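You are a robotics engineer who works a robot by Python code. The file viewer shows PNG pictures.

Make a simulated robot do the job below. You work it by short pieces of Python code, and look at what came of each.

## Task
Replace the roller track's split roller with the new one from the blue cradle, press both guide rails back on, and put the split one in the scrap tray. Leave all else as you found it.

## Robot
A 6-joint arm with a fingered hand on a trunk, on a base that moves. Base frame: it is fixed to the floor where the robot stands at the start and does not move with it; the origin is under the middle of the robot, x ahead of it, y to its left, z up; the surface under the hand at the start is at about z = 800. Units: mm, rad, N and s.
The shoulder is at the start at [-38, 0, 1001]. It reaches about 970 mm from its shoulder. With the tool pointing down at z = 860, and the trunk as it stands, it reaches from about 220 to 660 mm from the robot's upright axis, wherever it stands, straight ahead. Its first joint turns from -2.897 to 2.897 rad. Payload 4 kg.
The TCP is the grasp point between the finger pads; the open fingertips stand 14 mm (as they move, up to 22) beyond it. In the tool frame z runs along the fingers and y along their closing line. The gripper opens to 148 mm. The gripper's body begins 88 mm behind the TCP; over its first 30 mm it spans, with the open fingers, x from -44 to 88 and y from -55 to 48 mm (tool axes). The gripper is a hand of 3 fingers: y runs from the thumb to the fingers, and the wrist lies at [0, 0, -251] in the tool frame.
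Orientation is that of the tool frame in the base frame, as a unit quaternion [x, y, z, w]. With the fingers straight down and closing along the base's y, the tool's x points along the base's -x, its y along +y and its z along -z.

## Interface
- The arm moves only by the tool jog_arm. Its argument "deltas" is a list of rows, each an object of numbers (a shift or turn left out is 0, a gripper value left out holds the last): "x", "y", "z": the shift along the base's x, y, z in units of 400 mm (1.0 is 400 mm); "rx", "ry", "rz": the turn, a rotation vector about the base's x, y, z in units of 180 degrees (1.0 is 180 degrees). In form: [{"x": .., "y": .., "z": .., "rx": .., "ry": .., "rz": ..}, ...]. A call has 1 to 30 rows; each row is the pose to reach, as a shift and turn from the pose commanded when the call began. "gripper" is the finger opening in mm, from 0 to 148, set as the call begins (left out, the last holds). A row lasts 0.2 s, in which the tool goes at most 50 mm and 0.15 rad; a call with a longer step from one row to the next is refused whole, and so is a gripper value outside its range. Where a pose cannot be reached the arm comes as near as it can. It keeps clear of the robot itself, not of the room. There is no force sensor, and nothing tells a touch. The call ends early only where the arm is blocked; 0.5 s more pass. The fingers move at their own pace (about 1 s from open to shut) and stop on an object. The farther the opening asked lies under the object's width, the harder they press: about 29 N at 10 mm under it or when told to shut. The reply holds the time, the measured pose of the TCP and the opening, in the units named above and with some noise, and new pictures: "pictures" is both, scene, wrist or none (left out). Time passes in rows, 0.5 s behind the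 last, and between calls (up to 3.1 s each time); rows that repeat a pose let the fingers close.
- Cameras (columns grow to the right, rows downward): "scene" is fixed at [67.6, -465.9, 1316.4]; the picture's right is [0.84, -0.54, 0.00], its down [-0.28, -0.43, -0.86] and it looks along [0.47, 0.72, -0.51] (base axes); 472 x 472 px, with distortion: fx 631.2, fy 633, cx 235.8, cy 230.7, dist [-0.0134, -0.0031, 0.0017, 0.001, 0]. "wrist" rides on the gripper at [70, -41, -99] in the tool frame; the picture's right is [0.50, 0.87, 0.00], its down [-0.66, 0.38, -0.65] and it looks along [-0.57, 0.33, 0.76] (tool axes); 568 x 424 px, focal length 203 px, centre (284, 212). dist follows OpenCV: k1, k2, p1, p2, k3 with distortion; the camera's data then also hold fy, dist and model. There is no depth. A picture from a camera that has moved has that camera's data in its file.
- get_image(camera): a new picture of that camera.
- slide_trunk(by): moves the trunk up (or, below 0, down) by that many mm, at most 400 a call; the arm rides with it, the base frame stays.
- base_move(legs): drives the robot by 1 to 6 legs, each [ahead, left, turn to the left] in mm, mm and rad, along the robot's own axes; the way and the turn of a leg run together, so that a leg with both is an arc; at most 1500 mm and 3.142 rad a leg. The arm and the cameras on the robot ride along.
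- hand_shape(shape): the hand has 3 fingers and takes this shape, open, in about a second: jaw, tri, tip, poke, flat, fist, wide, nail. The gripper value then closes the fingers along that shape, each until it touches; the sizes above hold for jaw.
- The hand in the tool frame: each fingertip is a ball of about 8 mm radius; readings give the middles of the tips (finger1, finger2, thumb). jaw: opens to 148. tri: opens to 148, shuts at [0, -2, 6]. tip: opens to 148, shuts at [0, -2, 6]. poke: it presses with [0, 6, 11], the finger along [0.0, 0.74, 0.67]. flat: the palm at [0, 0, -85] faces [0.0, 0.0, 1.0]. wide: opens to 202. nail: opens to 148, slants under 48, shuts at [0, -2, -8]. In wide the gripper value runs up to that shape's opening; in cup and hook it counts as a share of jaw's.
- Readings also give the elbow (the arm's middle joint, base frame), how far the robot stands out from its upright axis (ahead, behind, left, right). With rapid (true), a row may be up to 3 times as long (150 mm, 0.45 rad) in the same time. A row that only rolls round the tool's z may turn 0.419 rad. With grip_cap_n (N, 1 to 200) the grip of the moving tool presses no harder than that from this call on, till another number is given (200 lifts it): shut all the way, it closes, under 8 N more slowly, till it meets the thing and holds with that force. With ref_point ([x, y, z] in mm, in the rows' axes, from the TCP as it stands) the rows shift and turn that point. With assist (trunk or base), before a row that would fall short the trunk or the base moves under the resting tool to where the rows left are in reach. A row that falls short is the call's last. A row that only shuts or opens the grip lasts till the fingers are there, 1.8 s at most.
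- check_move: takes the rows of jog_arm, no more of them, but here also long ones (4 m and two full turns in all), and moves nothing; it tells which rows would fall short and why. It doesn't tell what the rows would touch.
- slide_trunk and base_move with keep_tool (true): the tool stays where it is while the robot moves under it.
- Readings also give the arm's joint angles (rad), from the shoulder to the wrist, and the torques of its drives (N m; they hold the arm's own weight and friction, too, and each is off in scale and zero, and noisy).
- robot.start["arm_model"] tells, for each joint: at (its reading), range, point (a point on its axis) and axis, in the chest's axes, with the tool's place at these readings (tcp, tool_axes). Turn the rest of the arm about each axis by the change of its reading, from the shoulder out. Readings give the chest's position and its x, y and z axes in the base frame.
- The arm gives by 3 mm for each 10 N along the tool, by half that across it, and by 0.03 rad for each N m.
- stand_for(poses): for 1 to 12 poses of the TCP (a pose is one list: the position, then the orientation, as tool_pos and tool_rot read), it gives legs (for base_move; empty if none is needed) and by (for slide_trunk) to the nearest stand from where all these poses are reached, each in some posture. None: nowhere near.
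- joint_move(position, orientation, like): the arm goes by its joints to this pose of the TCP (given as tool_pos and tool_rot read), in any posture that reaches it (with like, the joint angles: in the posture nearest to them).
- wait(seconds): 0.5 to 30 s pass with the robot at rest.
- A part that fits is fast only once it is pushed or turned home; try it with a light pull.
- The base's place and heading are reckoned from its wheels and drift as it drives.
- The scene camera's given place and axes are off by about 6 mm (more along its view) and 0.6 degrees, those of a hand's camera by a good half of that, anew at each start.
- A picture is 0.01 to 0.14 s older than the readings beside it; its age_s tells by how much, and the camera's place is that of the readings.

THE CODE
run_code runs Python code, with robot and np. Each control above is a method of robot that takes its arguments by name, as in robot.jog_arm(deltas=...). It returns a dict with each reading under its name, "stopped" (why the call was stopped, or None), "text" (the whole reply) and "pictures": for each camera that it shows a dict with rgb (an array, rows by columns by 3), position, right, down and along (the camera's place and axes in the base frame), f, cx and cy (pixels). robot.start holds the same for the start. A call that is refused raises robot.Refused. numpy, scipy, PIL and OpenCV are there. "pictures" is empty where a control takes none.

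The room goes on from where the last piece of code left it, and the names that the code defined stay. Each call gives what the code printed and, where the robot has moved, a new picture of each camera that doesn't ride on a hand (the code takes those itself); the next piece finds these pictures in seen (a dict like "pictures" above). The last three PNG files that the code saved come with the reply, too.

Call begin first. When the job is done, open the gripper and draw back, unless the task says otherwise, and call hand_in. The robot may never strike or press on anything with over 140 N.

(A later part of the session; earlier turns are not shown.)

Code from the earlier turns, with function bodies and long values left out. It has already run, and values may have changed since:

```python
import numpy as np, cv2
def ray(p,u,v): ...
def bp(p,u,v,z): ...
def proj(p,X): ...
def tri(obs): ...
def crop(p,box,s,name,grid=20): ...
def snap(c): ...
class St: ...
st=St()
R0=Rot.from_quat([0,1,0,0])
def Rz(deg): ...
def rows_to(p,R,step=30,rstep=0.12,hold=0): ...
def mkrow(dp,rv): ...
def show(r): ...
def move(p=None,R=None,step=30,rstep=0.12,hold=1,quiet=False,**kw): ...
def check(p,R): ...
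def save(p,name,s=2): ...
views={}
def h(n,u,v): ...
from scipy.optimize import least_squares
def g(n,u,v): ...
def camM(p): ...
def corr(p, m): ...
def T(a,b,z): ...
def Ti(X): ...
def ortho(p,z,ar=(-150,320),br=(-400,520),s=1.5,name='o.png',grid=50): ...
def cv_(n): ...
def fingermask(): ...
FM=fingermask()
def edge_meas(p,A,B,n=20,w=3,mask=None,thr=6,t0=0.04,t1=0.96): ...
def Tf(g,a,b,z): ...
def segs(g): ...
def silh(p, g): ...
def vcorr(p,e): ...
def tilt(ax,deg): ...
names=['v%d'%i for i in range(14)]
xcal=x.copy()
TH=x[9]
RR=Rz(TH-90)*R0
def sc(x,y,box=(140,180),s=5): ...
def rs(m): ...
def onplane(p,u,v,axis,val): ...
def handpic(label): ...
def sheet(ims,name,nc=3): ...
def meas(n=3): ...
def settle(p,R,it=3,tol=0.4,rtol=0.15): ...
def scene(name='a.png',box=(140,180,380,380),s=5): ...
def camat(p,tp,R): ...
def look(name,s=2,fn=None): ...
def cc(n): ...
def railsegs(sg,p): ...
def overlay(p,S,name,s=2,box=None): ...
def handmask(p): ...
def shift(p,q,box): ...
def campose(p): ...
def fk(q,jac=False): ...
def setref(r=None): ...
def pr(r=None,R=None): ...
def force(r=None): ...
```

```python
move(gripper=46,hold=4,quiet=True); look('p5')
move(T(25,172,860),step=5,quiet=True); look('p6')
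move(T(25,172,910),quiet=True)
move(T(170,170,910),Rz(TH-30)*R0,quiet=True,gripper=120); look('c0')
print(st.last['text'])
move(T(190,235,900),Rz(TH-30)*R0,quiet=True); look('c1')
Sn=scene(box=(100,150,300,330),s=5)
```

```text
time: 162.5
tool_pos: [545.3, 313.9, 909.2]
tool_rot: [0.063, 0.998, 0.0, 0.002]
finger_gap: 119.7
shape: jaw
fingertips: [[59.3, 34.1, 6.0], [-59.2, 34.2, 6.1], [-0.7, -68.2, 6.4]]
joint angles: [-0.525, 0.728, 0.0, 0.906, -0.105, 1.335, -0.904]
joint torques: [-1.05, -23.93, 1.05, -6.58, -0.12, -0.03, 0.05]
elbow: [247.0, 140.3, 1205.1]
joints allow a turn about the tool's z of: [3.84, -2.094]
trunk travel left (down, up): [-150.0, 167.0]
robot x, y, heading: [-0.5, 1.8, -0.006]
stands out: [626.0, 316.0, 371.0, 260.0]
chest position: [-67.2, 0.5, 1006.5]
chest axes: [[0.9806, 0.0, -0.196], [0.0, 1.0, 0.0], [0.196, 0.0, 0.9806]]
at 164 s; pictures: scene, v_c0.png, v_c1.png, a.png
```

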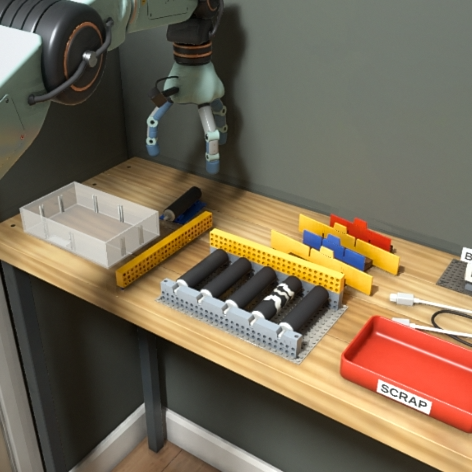

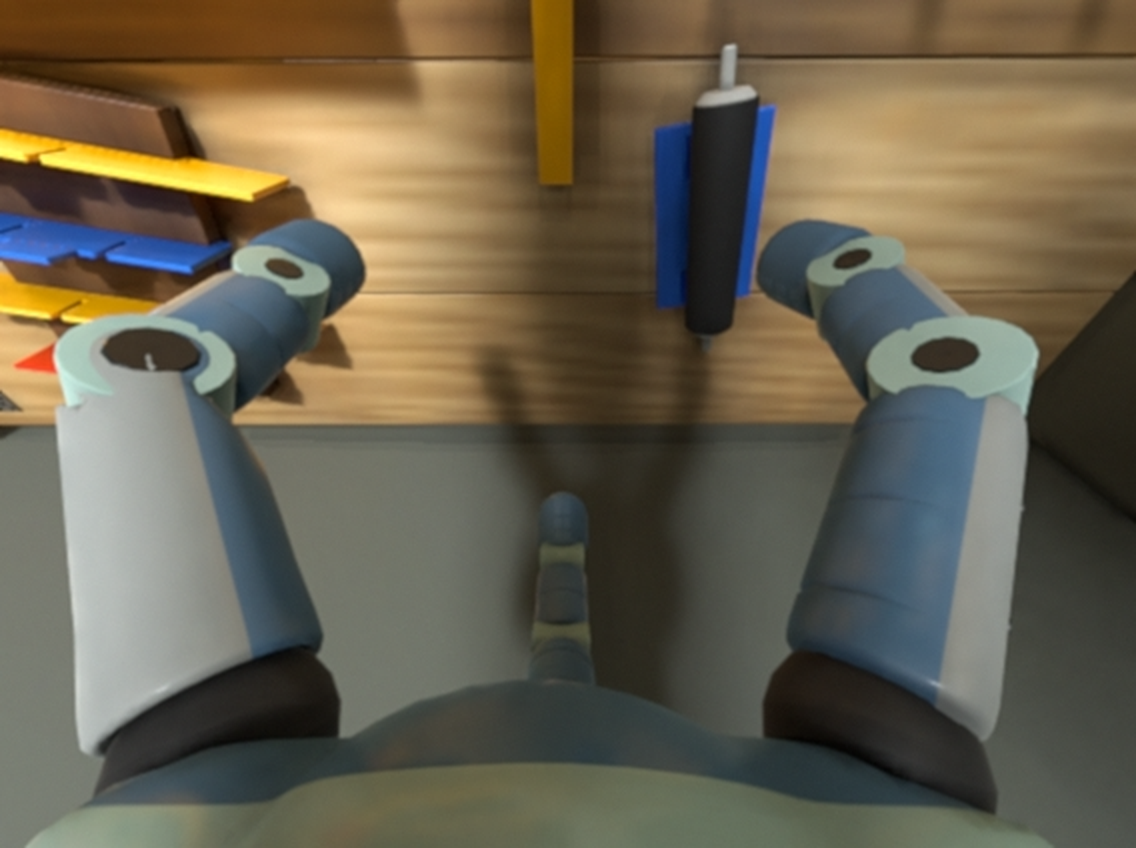

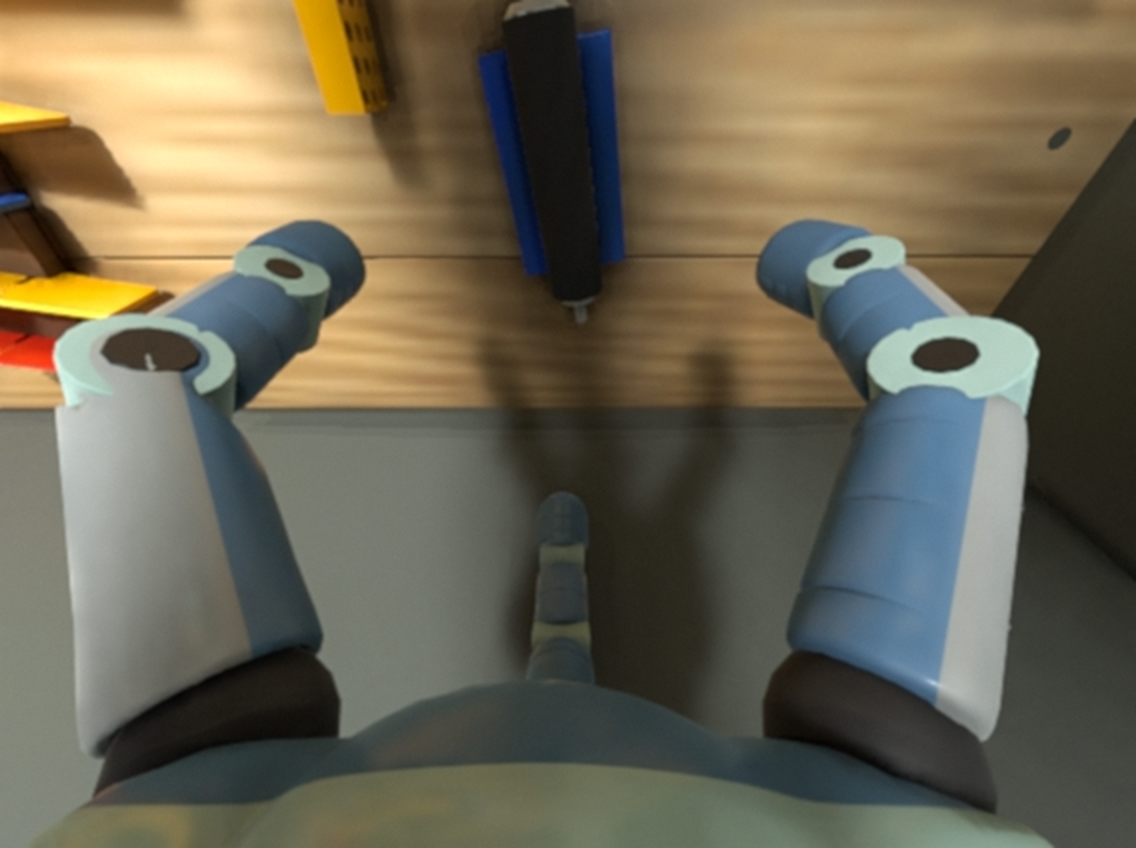

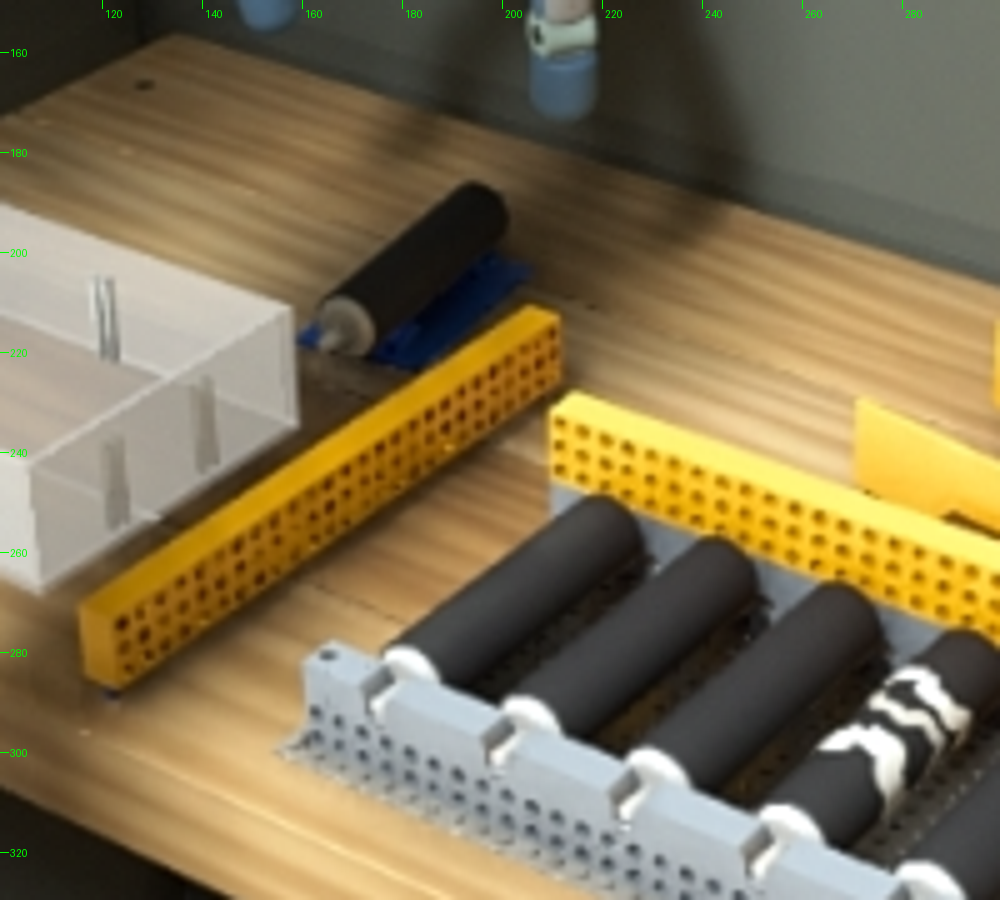

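```python
move(T(130,200,915),Rz(TH-30)*R0,quiet=True); look('c2',fn='w.png')
move(T(110,110,915),Rz(TH-30)*R0,quiet=True); look('c3',fn='w.png')
def cj(n):
    # camera from the mean of the camera's and the tool's readings
    p=views[n]; tp,R=campose(p); return camat(p,(tp+p['tp'])/2,R)
ortho(cj('c3'),800,ar=(-20,310),br=(-40,300),s=3,name='o1.png',grid=20)
ortho(cj('c2'),815,ar=(40,260),br=(120,320),s=4,name='o2.png',grid=20)
```

```text
at 167 s; pictures: scene, w.png, o1.png, o2.png
```

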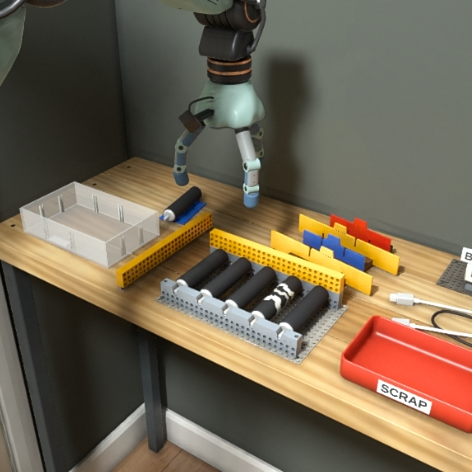

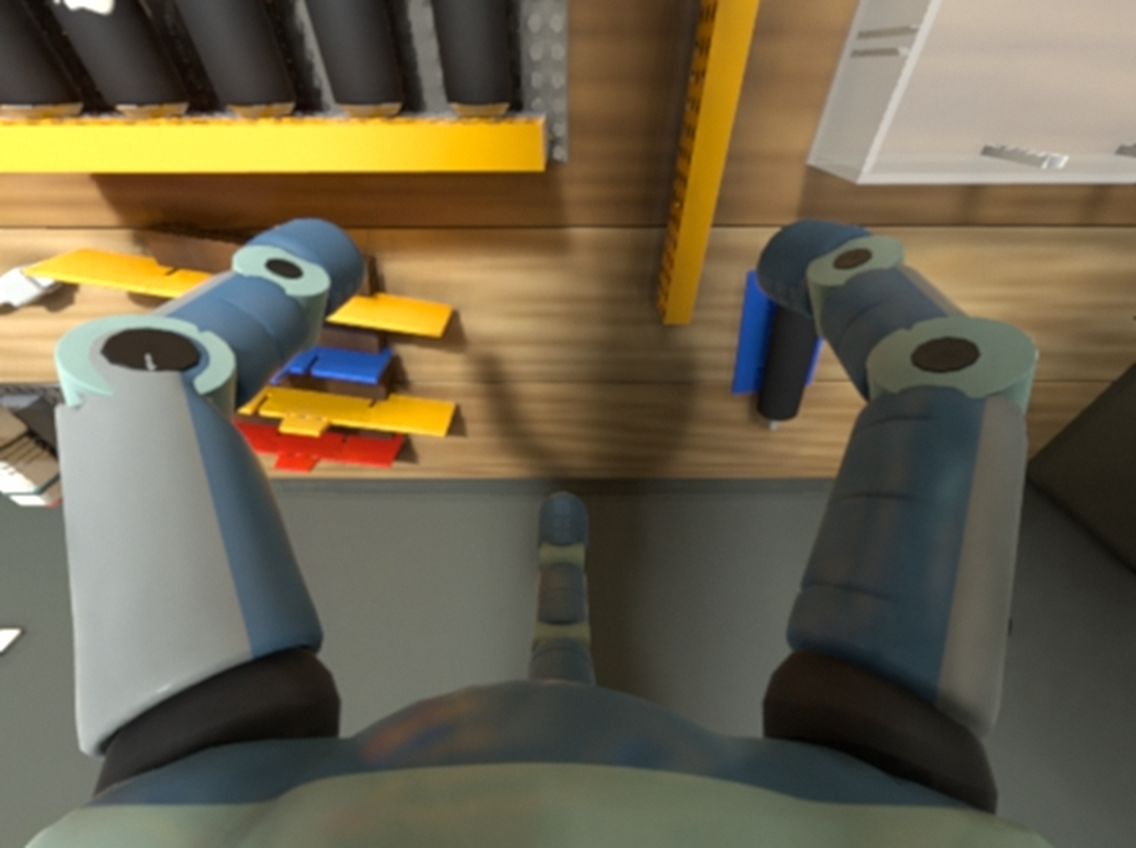

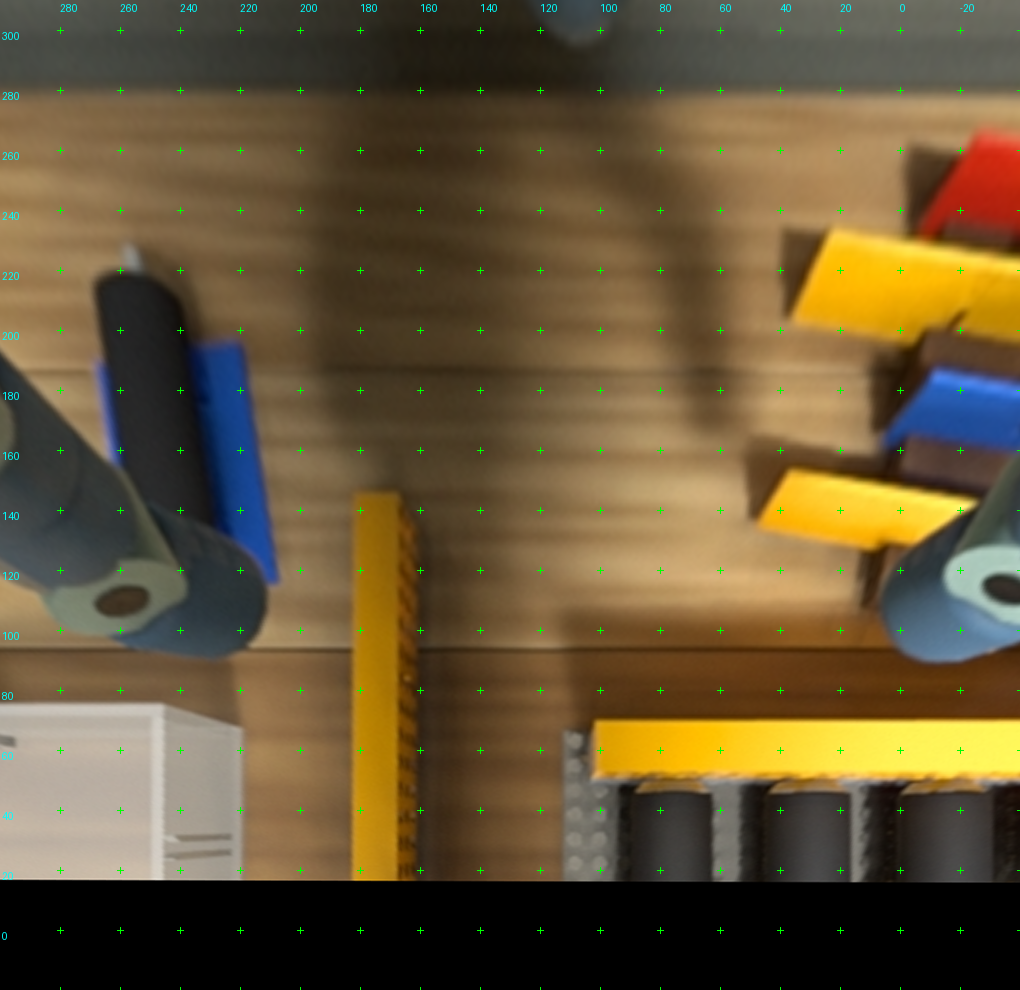

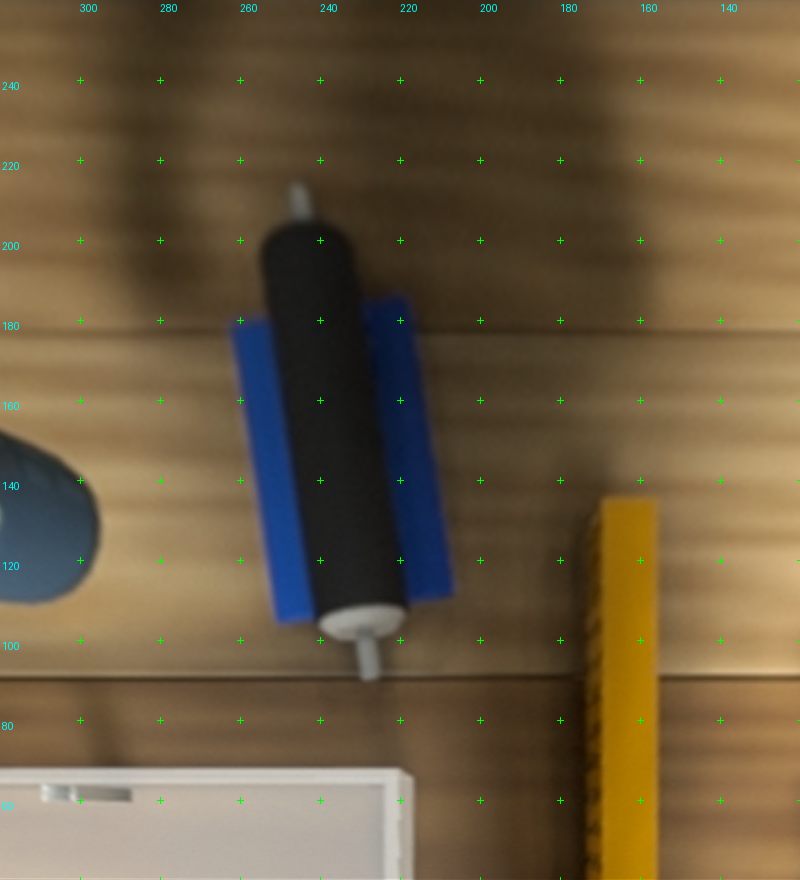

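```python
def cyl_sil(p,A,B,r):
    ax=(B-A)/np.linalg.norm(B-A); w=p['position']-A; w=w-ax*(w@ax); D=np.linalg.norm(w); w/=D; n=np.cross(ax,w)
    c=r/D; s=np.sqrt(1-c*c)
    return [(A+r*(c*w+sg*s*n),B+r*(c*w+sg*s*n)) for sg in(-1,1)]
def vcal(n):
    i=names.index(n); return corr(vcorr(views[n],xcal[14+6*i:20+6*i]),xcal[:7])
use=['v1','v2','v3','v4','v6','v7','v8','v11']
y=np.array([824,11.5,-80,-40,0,40,80.])
for it in range(2):
    M=[]
    for n in use:
        p=vcal(n)
        for k in range(5):
            for j,(A,B) in enumerate(cyl_sil(p,T(0,y[2+k],y[0]),T(35,y[2+k],y[0]),y[1])):
                e=edge_meas(p,A,B,n=8,mask=FM,w=3,thr=10)
                if len(e)>4: M.append((p,k,j,np.array([a[0] for a in e]),np.array([a[1] for a in e]),np.array([a[2] for a in e])))
    def rs(y):
        out=[]
        for p,k,j,t,uv,nr in M:
            A,B=cyl_sil(p,T(0,y[2+k],y[0]),T(35,y[2+k],y[0]),y[1])[j]; out.append(((proj(p,A+(B-A)*t[:,None])-uv)*nr).sum(1)/0.4)
        return np.concatenate(out)
    s=least_squares(rs,y,loss='cauchy');y=s.x;print(y,len(M),np.median(np.abs(s.fun))*.4)
p=vcal('v11'); overlay(p,sum([cyl_sil(p,T(-48,y[2+k],y[0]),T(48,y[2+k],y[0]),y[1]) for k in range(5)],[]),'a.png',s=4,box=(130,0,430,150))
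```

```text
[823.56  11.78 -80.35 -40.16   0.18  40.55  80.91] 64 0.18851852128459184
[823.58  11.79 -80.35 -40.17   0.18  40.55  80.9 ] 65 0.19752639223668916
at 167 s; pictures: a.png
```

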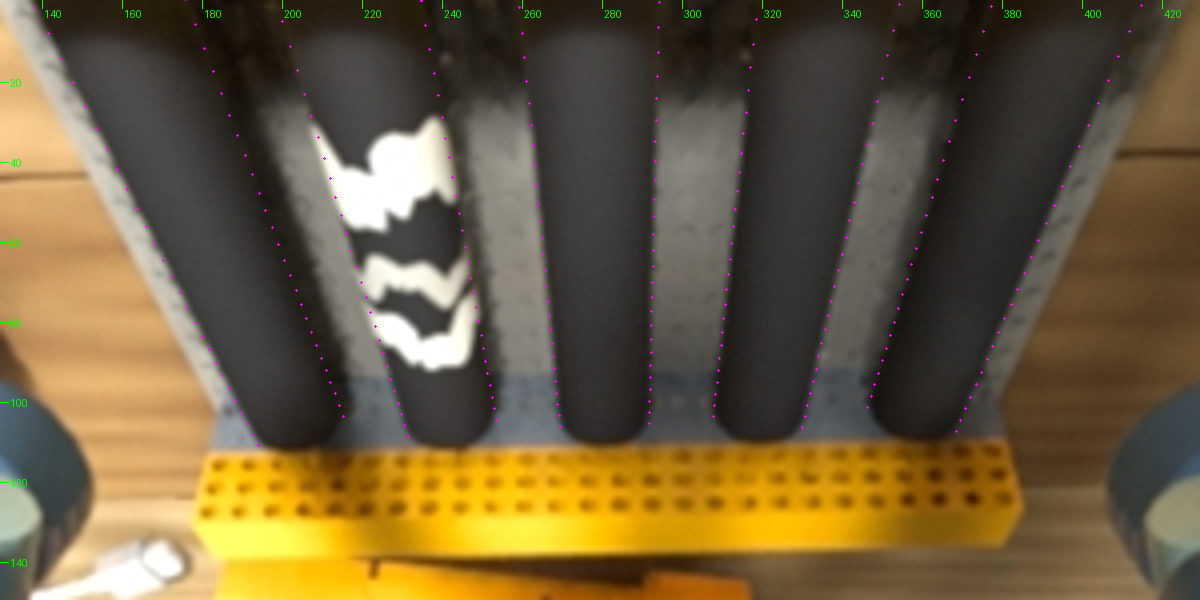

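```python
move(T(60.3,-0.5,915),RR,quiet=True,gripper=42)
move(T(60.3,-0.5,875),RR,quiet=True,hold=3); pr(); setref()
move(T(60.3,-0.5,856),RR,quiet=True,step=5); pr()
move(T(60.3,-0.5,851.5),RR,quiet=True,step=3); pr(); setref(); look('f0'); Sn=scene()
```

```text
cmd [ 60.3  -0.5 875. ] fk [ 60.28   0.19 872.92] rd [ 59.21   0.05 872.3 ] rot [-0.04  0.07  0.1 ] gap 42.6 F(a,b,z) [ 0.5  1.5 -2.9] 
cmd [ 60.3  -0.5 856. ] fk [ 61.14   1.08 854.94] rd [ 60.25   0.7  854.3 ] rot [-0.01  0.2   0.14] gap 42.6 F(a,b,z) [ 0.2 -0.5 -0. ] 
cmd [ 60.3  -0.5 851.5] fk [ 61.54  -0.53 850.93] rd [ 62.31  -0.06 851.  ] rot [-0.03  0.2   0.04] gap 42.6 F(a,b,z) [-0.3 -0.1 -0.2]
at 173 s; pictures: scene, v_f0.png, a.png
```

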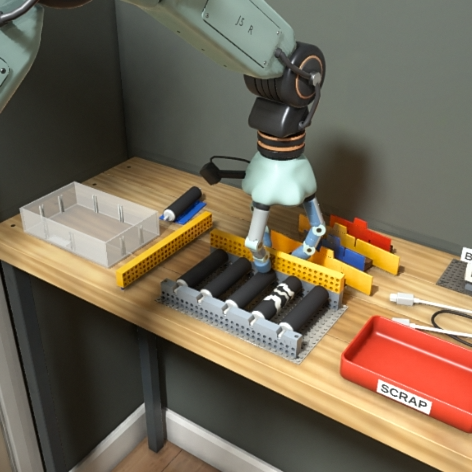

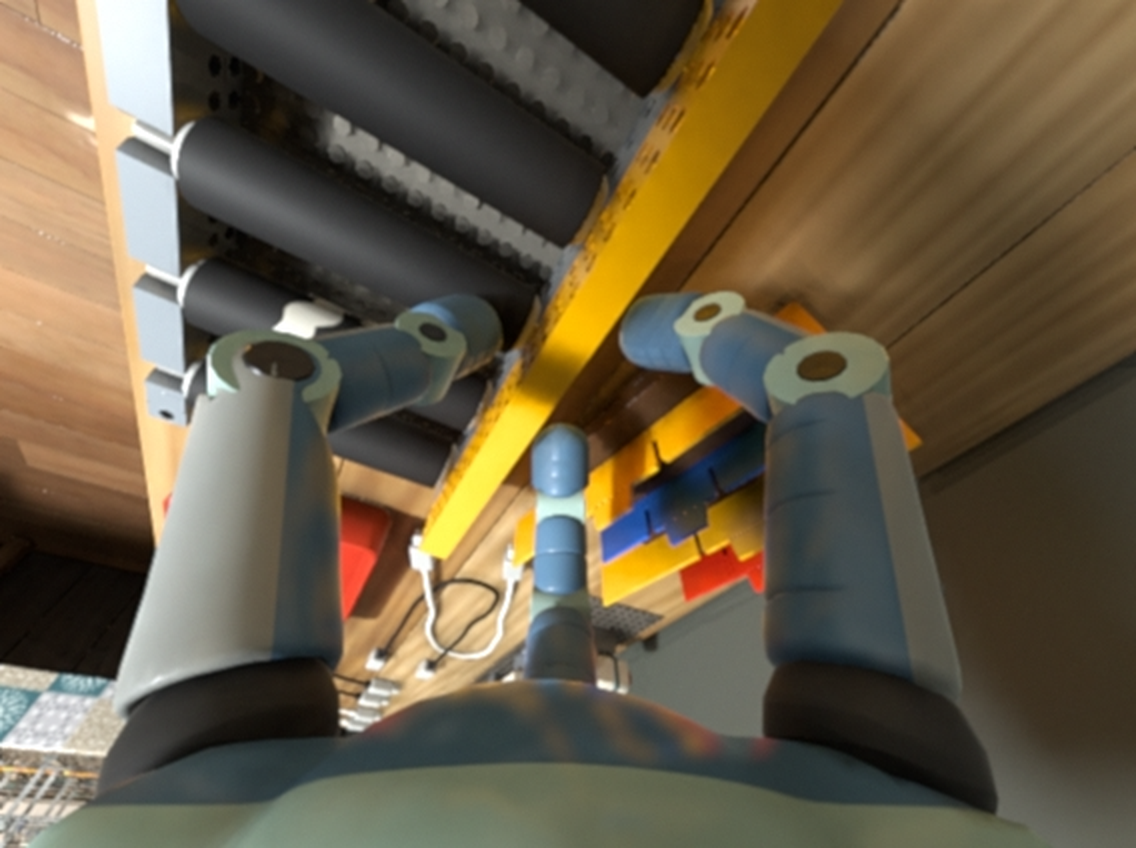

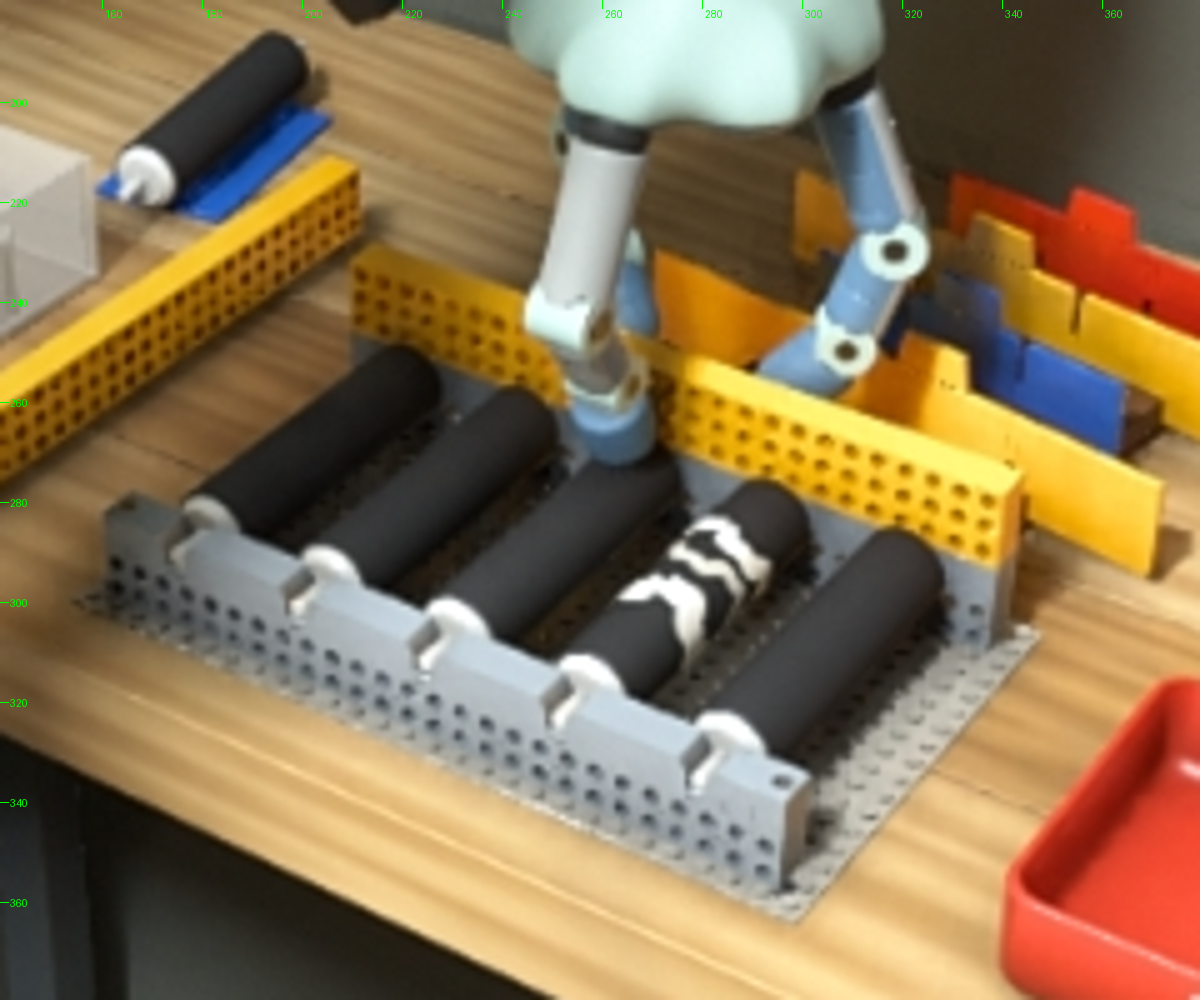

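```python
for gp in (26,18,13):
    move(gripper=gp,hold=5,quiet=True); pr(); print('   ',st.last['fingertips'])
look('f1')
for i in range(5):
    move(st.p+[0,0,2],quiet=True,hold=1); pr(); print('   ',st.last['fingertips'])
    if force()[2]<-25: break
look('f2'); Sn=scene()
```

```text
cmd [ 60.3  -0.5 851.5] fk [ 61.73   0.6  851.49] rd [ 62.    -0.04 851.1 ] rot [0.02 0.09 0.15] gap 25.3 F(a,b,z) [-0.1 -0.3  0.7] 
    [[19.0, 11.4, 4.9], [-18.7, 11.4, 5.9], [-0.4, -21.2, 5.4]]
cmd [ 60.3  -0.5 851.5] fk [ 61.24   0.68 851.5 ] rd [ 62.09  -0.08 851.2 ] rot [-0.    0.2   0.16] gap 20.5 F(a,b,z) [ 0.2 -0.3  1.5] 
    [[13.1, 7.1, 3.5], [-11.9, 7.0, 3.6], [0.7, -18.4, 5.4]]
cmd [ 60.3  -0.5 851.5] fk [ 60.95   0.78 850.37] rd [ 62.35   0.03 850.7 ] rot [-0.03  0.31  0.16] gap 18.3 F(a,b,z) [ 1.2  0.  -0.1] 
    [[7.4, 5.7, 2.7], [-7.0, 5.9, 3.4], [0.1, -16.7, 5.3]]
cmd [ 60.3  -0.5 853.5] fk [ 61.28   0.68 850.98] rd [ 62.67   0.   850.9 ] rot [-0.03  0.31  0.16] gap 19.0 F(a,b,z) [ 1.7 -0.5 -4.6] 
    [[8.4, 5.3, 3.2], [-7.2, 5.8, 2.9], [0.1, -16.7, 5.3]]
cmd [ 60.3  -0.5 855.5] fk [ 60.93   0.58 854.56] rd [ 60.76   1.14 855.9 ] rot [0.02 0.09 0.14] gap 18.7 F(a,b,z) [ 2.3 -0.9  0.4] 
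    [[8.4, 5.3, 3.2], [-7.2, 5.8, 2.9], [0.1, -16.7, 5.3]]
cmd [ 60.3  -0.5 857.5] fk [ 60.69   0.48 856.6 ] rd [ 61.16  -0.99 857.8 ] rot [-0.02  0.2   0.07] gap 18.7 F(a,b,z) [-0.4  0.2  1. ] 
    [[8.4, 5.3, 3.2], [-7.6, 5.2, 3.4], [0.1, -16.7, 5.3]]
cmd [ 60.3  -0.5 859.5] fk [ 61.11   0.25 858.95] rd [ 60.76   0.38 859.  ] rot [-0.03  0.2   0.12] gap 18.6 F(a,b,z) [-0.3 -0.2  0.4] 
    [[8.4, 5.3, 3.2], [-7.6, 5.2, 3.4], [0.1, -16.7, 5.3]]
cmd [ 60.3  -0.5 861.5] fk [ 60.68   0.21 860.94] rd [ 61.12  -0.32 861.5 ] rot [-0.05  0.25  0.11] gap 18.6 F(a,b,z) [-0.4 -0.2  0.6] 
    [[8.4, 5.3, 3.2], [-7.6, 5.2, 3.4], [0.1, -16.7, 5.3]]
at 182 s; pictures: scene, v_f1.png, v_f2.png, a.png
```

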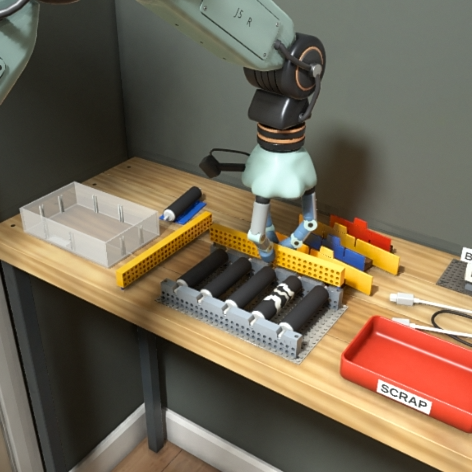

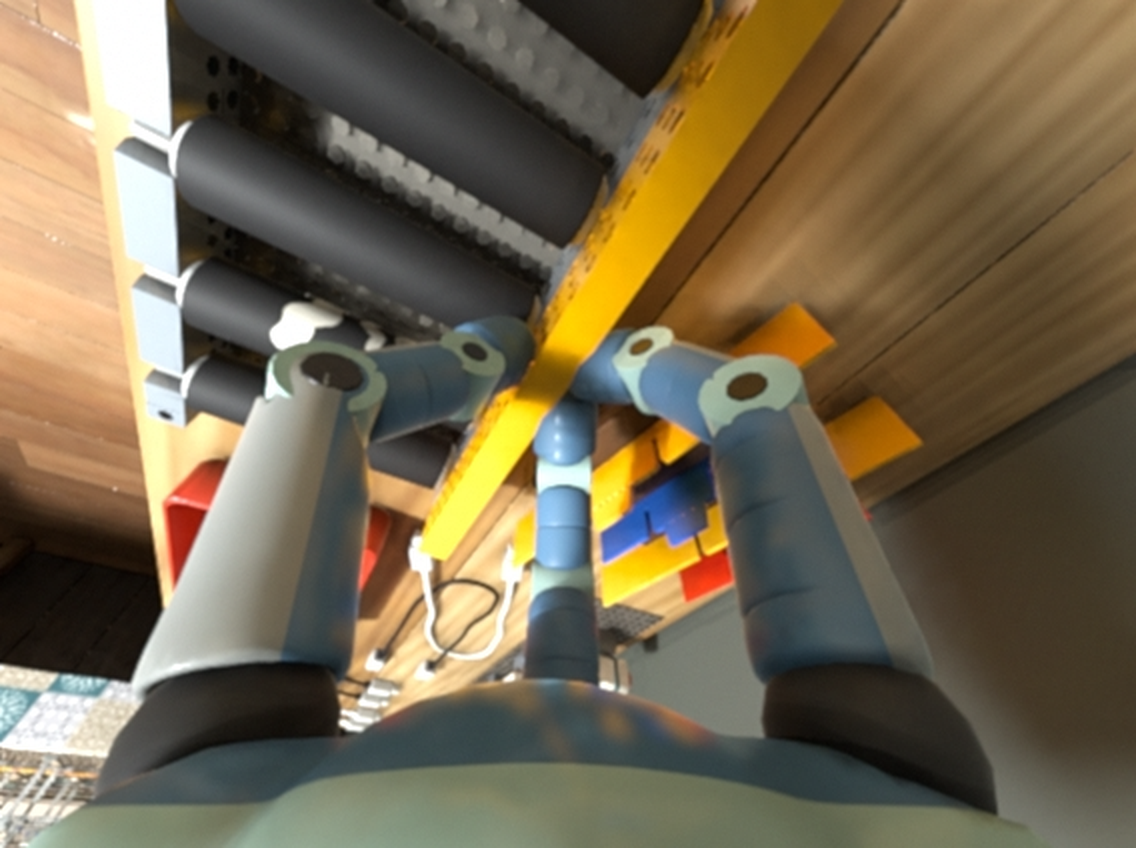

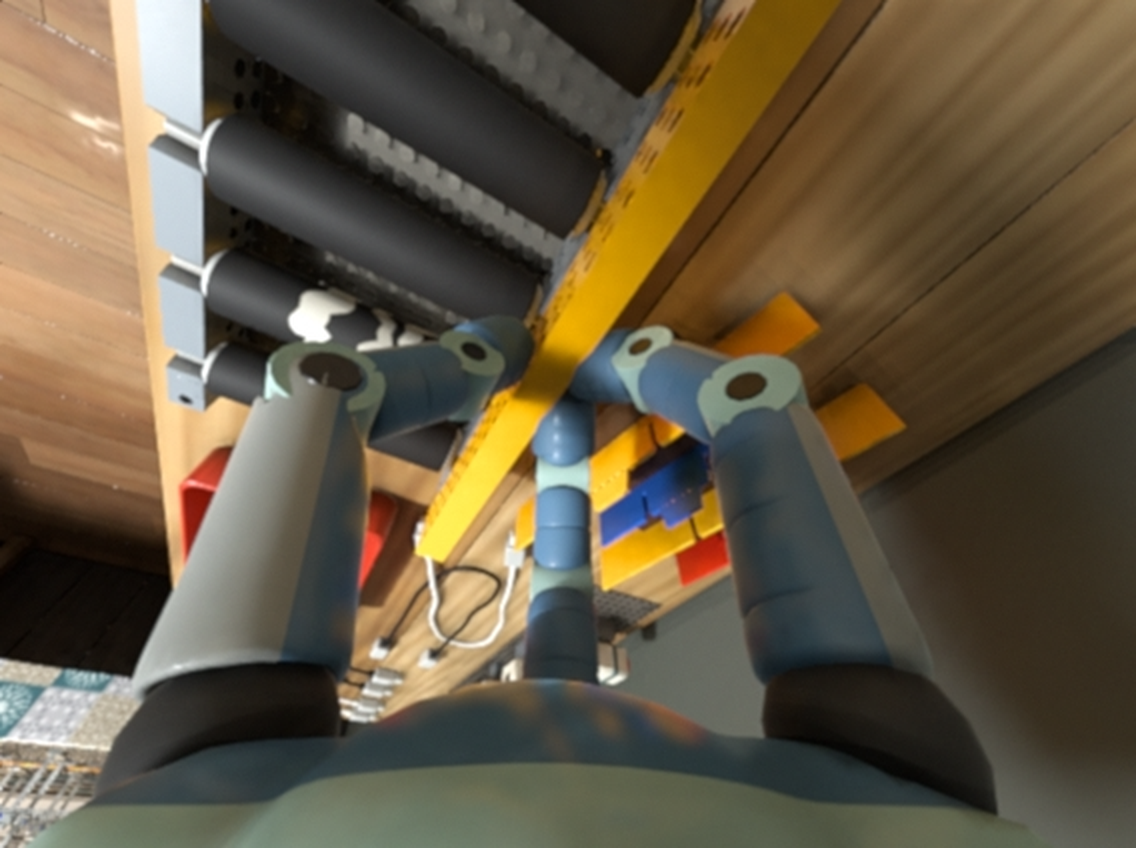

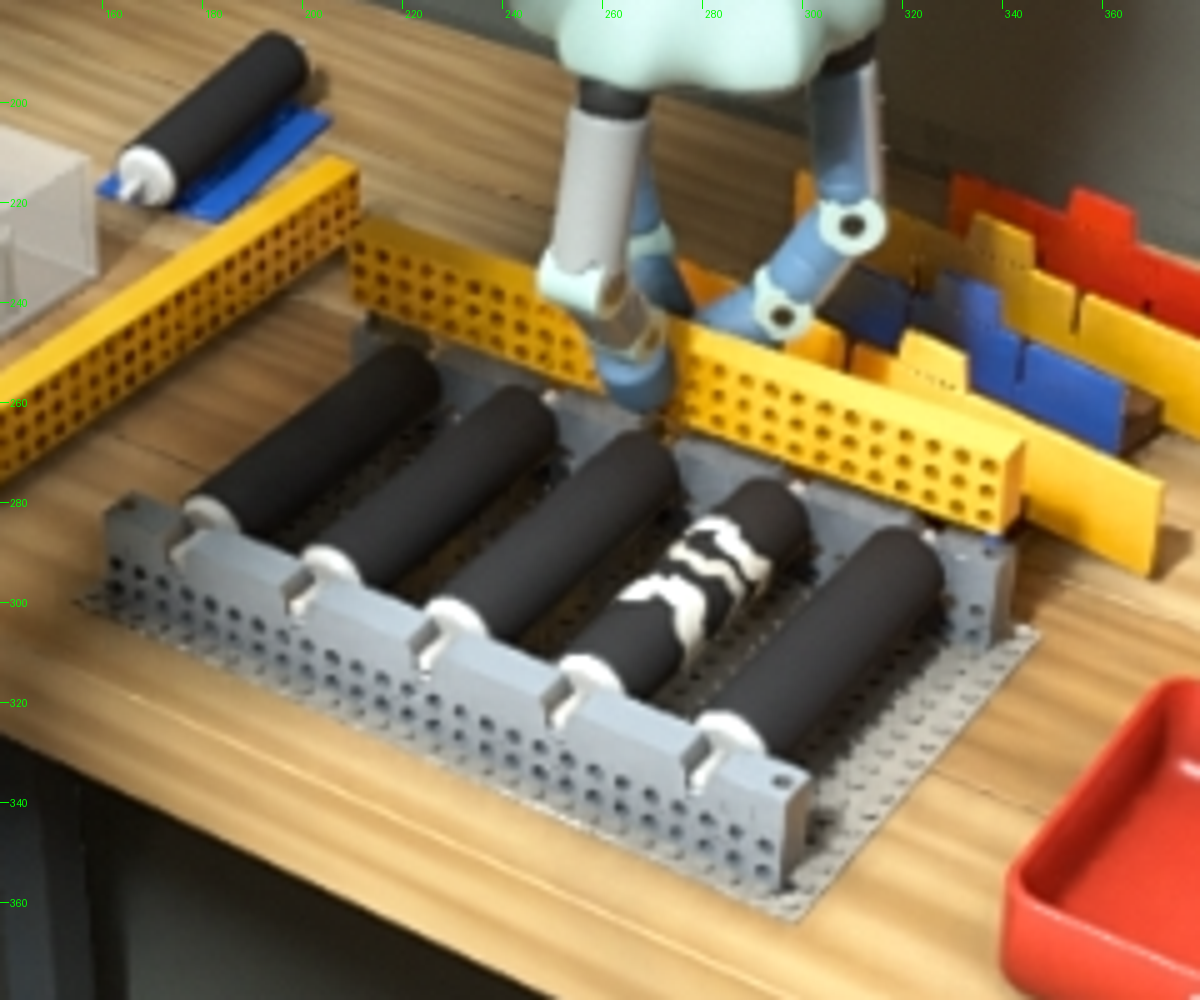

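```python
RF=Rz(TH-180)*R0
move(st.p+[0,0,8],quiet=True,step=4)
move(T(60.3,-0.5,925),quiet=True,step=15)
print(check(T(157,118,925),RF))
move(T(100,110,925),RF,step=20,rstep=0.08,quiet=True); pr()
move(T(157,118,900),RF,step=12,quiet=True); pr()
move(T(157,118,865),RF,step=12,quiet=True); pr(); setref()
look('q0'); Sn=scene(box=(140,130,340,310),s=5)
```

```text
every row is in reach
fingertips at the last pose, as now bent (base frame): [[565.0, 262.0, 922.0], [550.0, 256.0, 922.0], [549.0, 279.0, 920.0]]
cmd [100. 110. 925.] fk [101.55 110.73 924.64] rd [100.48 109.85 924.5 ] rot [-0.15 -0.01 -0.14] gap 18.6 F(a,b,z) [-0.6 -0.8 -0.4] 
cmd [157. 118. 900.] fk [157.79 119.02 898.99] rd [158.67 119.32 898.3 ] rot [-0.18  0.08 -0.12] gap 18.6 F(a,b,z) [ 2.4 -1.4 -5.5] 
cmd [157. 118. 865.] fk [158.4  118.79 864.14] rd [159.18 117.69 864.  ] rot [-0.18  0.03  0.01] gap 18.6 F(a,b,z) [ 2.6 -1.2 -6.2]
at 191 s; pictures: scene, v_q0.png, a.png
```

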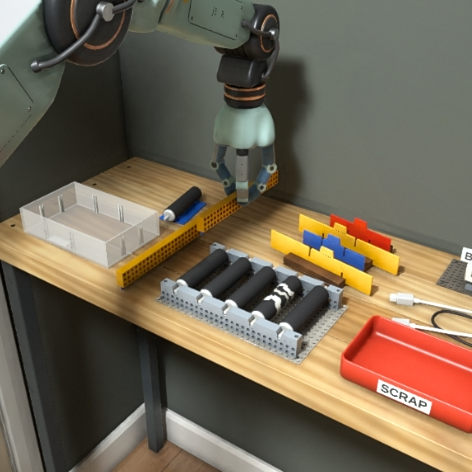

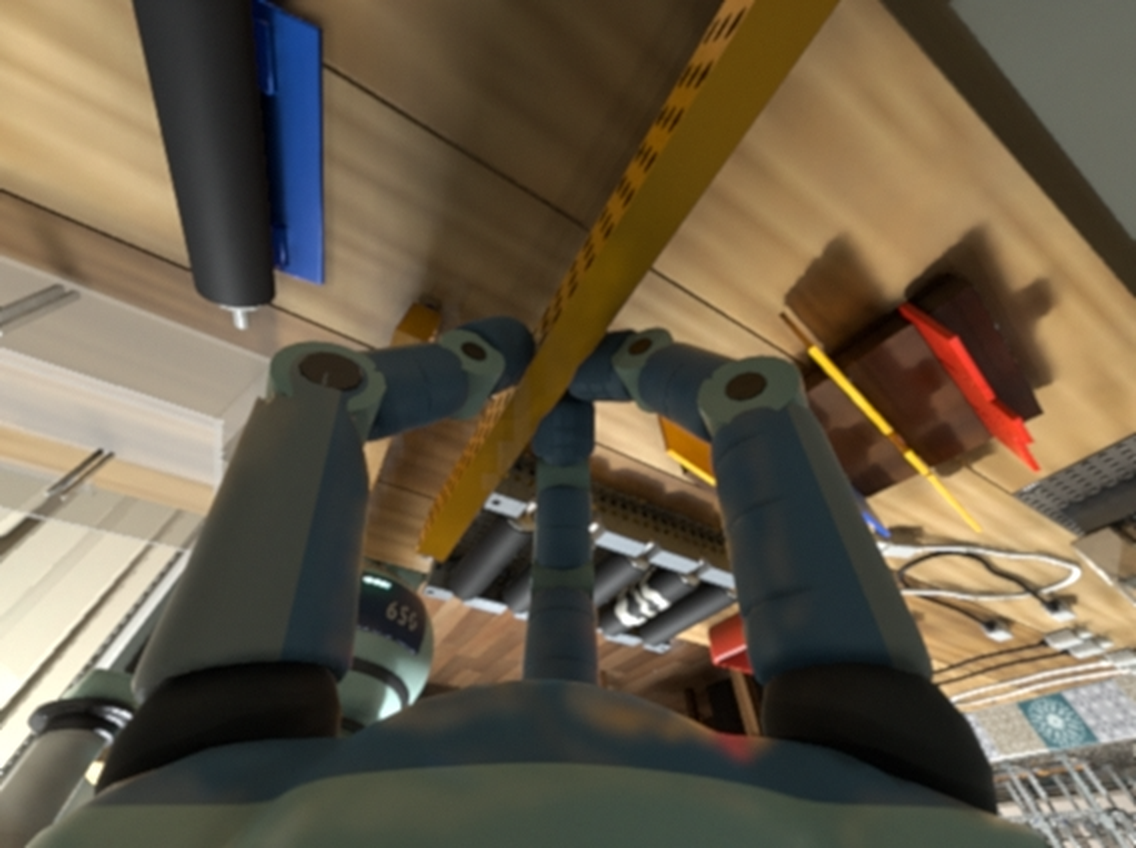

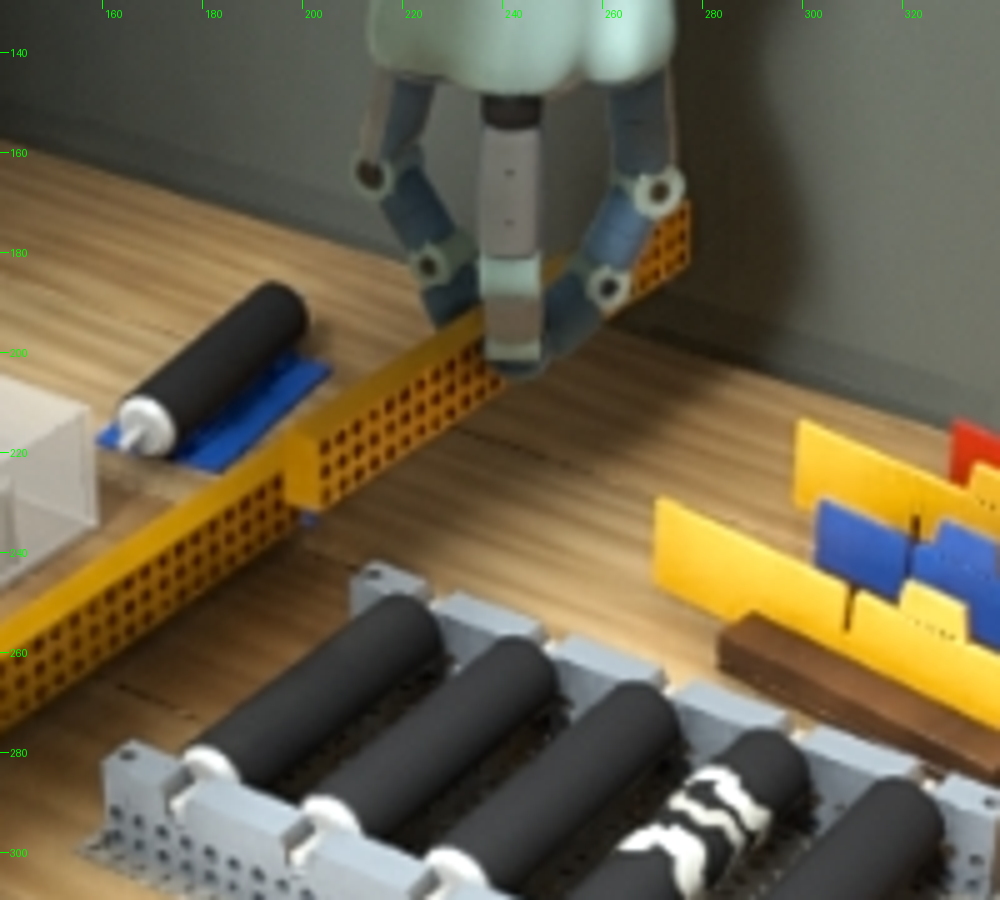

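```python
move(T(157,118,836),step=6,quiet=True); pr(); setref()
for z in np.arange(833,820,-1.5):
    move(T(157,118,z),quiet=True); pr()
    if force()[2]>2.5: break
look('q1')
zc=Ti(fk(st.last['joint angles'])[0])[2]; print(zc)
if 824<zc<830 and force()[2]>2.5:
    move(T(157,118,zc-0.3),quiet=True); pr()
    for gp in (17,21,25,29):
        move(gripper=gp,hold=4,quiet=True); pr(); print('   ',st.last['fingertips'])
    robot.wait(seconds=2); look('q2')
    move(gripper=33,hold=4,quiet=True); robot.wait(seconds=2); look('q3'); pr()
    for bx in((330,0,420,60),(195,255,235,290)): print(shift(views['q1'],views['q2'],bx),shift(views['q2'],views['q3'],bx))
Sn=scene(box=(140,130,340,310),s=5)
```

```text
cmd [157. 118. 836.] fk [158.9  118.73 836.53] rd [158.83 118.92 837.6 ] rot [-0.14 -0.01 -0.1 ] gap 18.6 F(a,b,z) [ 0.4 -0.2  0.1] 
cmd [157. 118. 833.] fk [158.54 119.12 832.63] rd [158.64 117.7  832.8 ] rot [-0.15  0.05 -0.06] gap 18.6 F(a,b,z) [0.  0.2 0.4] 
cmd [157.  118.  831.5] fk [158.46 117.32 830.84] rd [158.49 117.33 831.3 ] rot [-0.12 -0.05 -0.14] gap 18.6 F(a,b,z) [-0.3  0.4  0.7] 
cmd [157. 118. 830.] fk [159.19 118.13 829.29] rd [159.07 117.95 829.5 ] rot [-0.13  0.   -0.09] gap 18.6 F(a,b,z) [-0.8  0.   0.2] 
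cmd [157.  118.  828.5] fk [157.88 118.16 829.26] rd [158.26 118.84 828.3 ] rot [-0.1  -0.04 -0.12] gap 18.6 F(a,b,z) [-0.1  0.2  0.3] 
cmd [157. 118. 827.] fk [157.8  118.36 827.31] rd [158.13 118.03 827.4 ] rot [-0.09 -0.04 -0.1 ] gap 18.6 F(a,b,z) [-0.3  0.2  2.1] 
cmd [157.  118.  825.5] fk [158.72 117.92 827.59] rd [158.34 117.5  827.1 ] rot [-0.01 -0.12 -0.02] gap 19.2 F(a,b,z) [-0.1  0.1  4.5] 
827.2659366800547
cmd [157.   118.   826.97] fk [158.35 117.93 827.27] rd [158.29 117.64 827.1 ] rot [-0.03 -0.07 -0.13] gap 19.3 F(a,b,z) [0.1 0.3 3. ] 
cmd [157.   118.   826.97] fk [157.85 117.9  827.27] rd [158.27 117.86 827.3 ] rot [-0.08  0.03 -0.13] gap 19.3 F(a,b,z) [-0.7  0.8  4.2] 
    [[10.0, 6.8, 3.9], [-9.7, 7.6, 3.9], [0.1, -16.7, 5.3]]
cmd [157.   118.   826.97] fk [158.01 117.81 825.97] rd [156.98 117.1  826.5 ] rot [-0.12  0.01 -0.09] gap 21.4 F(a,b,z) [-0.4  0.2  1.3] 
    [[10.0, 7.7, 3.9], [-10.8, 8.0, 4.2], [0.1, -18.7, 5.4]]
cmd [157.   118.   826.97] fk [158.01 117.81 825.97] rd [157.07 117.07 826.3 ] rot [-0.12  0.01 -0.09] gap 25.1 F(a,b,z) [-0.4  0.2  0.7] 
    [[12.6, 9.4, 3.9], [-13.2, 8.0, 4.3], [0.3, -20.0, 4.7]]
cmd [157.   118.   826.97] fk [158.01 117.81 825.97] rd [157.07 117.07 826.3 ] rot [-0.12  0.01 -0.09] gap 29.3 F(a,b,z) [-0.3  0.2  0.5] 
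    [[19.6, 10.2, 5.7], [-18.7, 10.5, 5.0], [0.0, -23.6, 5.8]]
cmd [157.   118.   826.97] fk [158.01 117.81 825.97] rd [157.07 117.07 826.3 ] rot [-0.12  0.01 -0.09] gap 32.0 F(a,b,z) [-0.1  0.4  0.6] 
[1.42 0.98] [0.   0.01]
[0.15 0.55] [0.01 0.03]
at 208 s; pictures: scene, v_q2.png, v_q3.png, a.png
```

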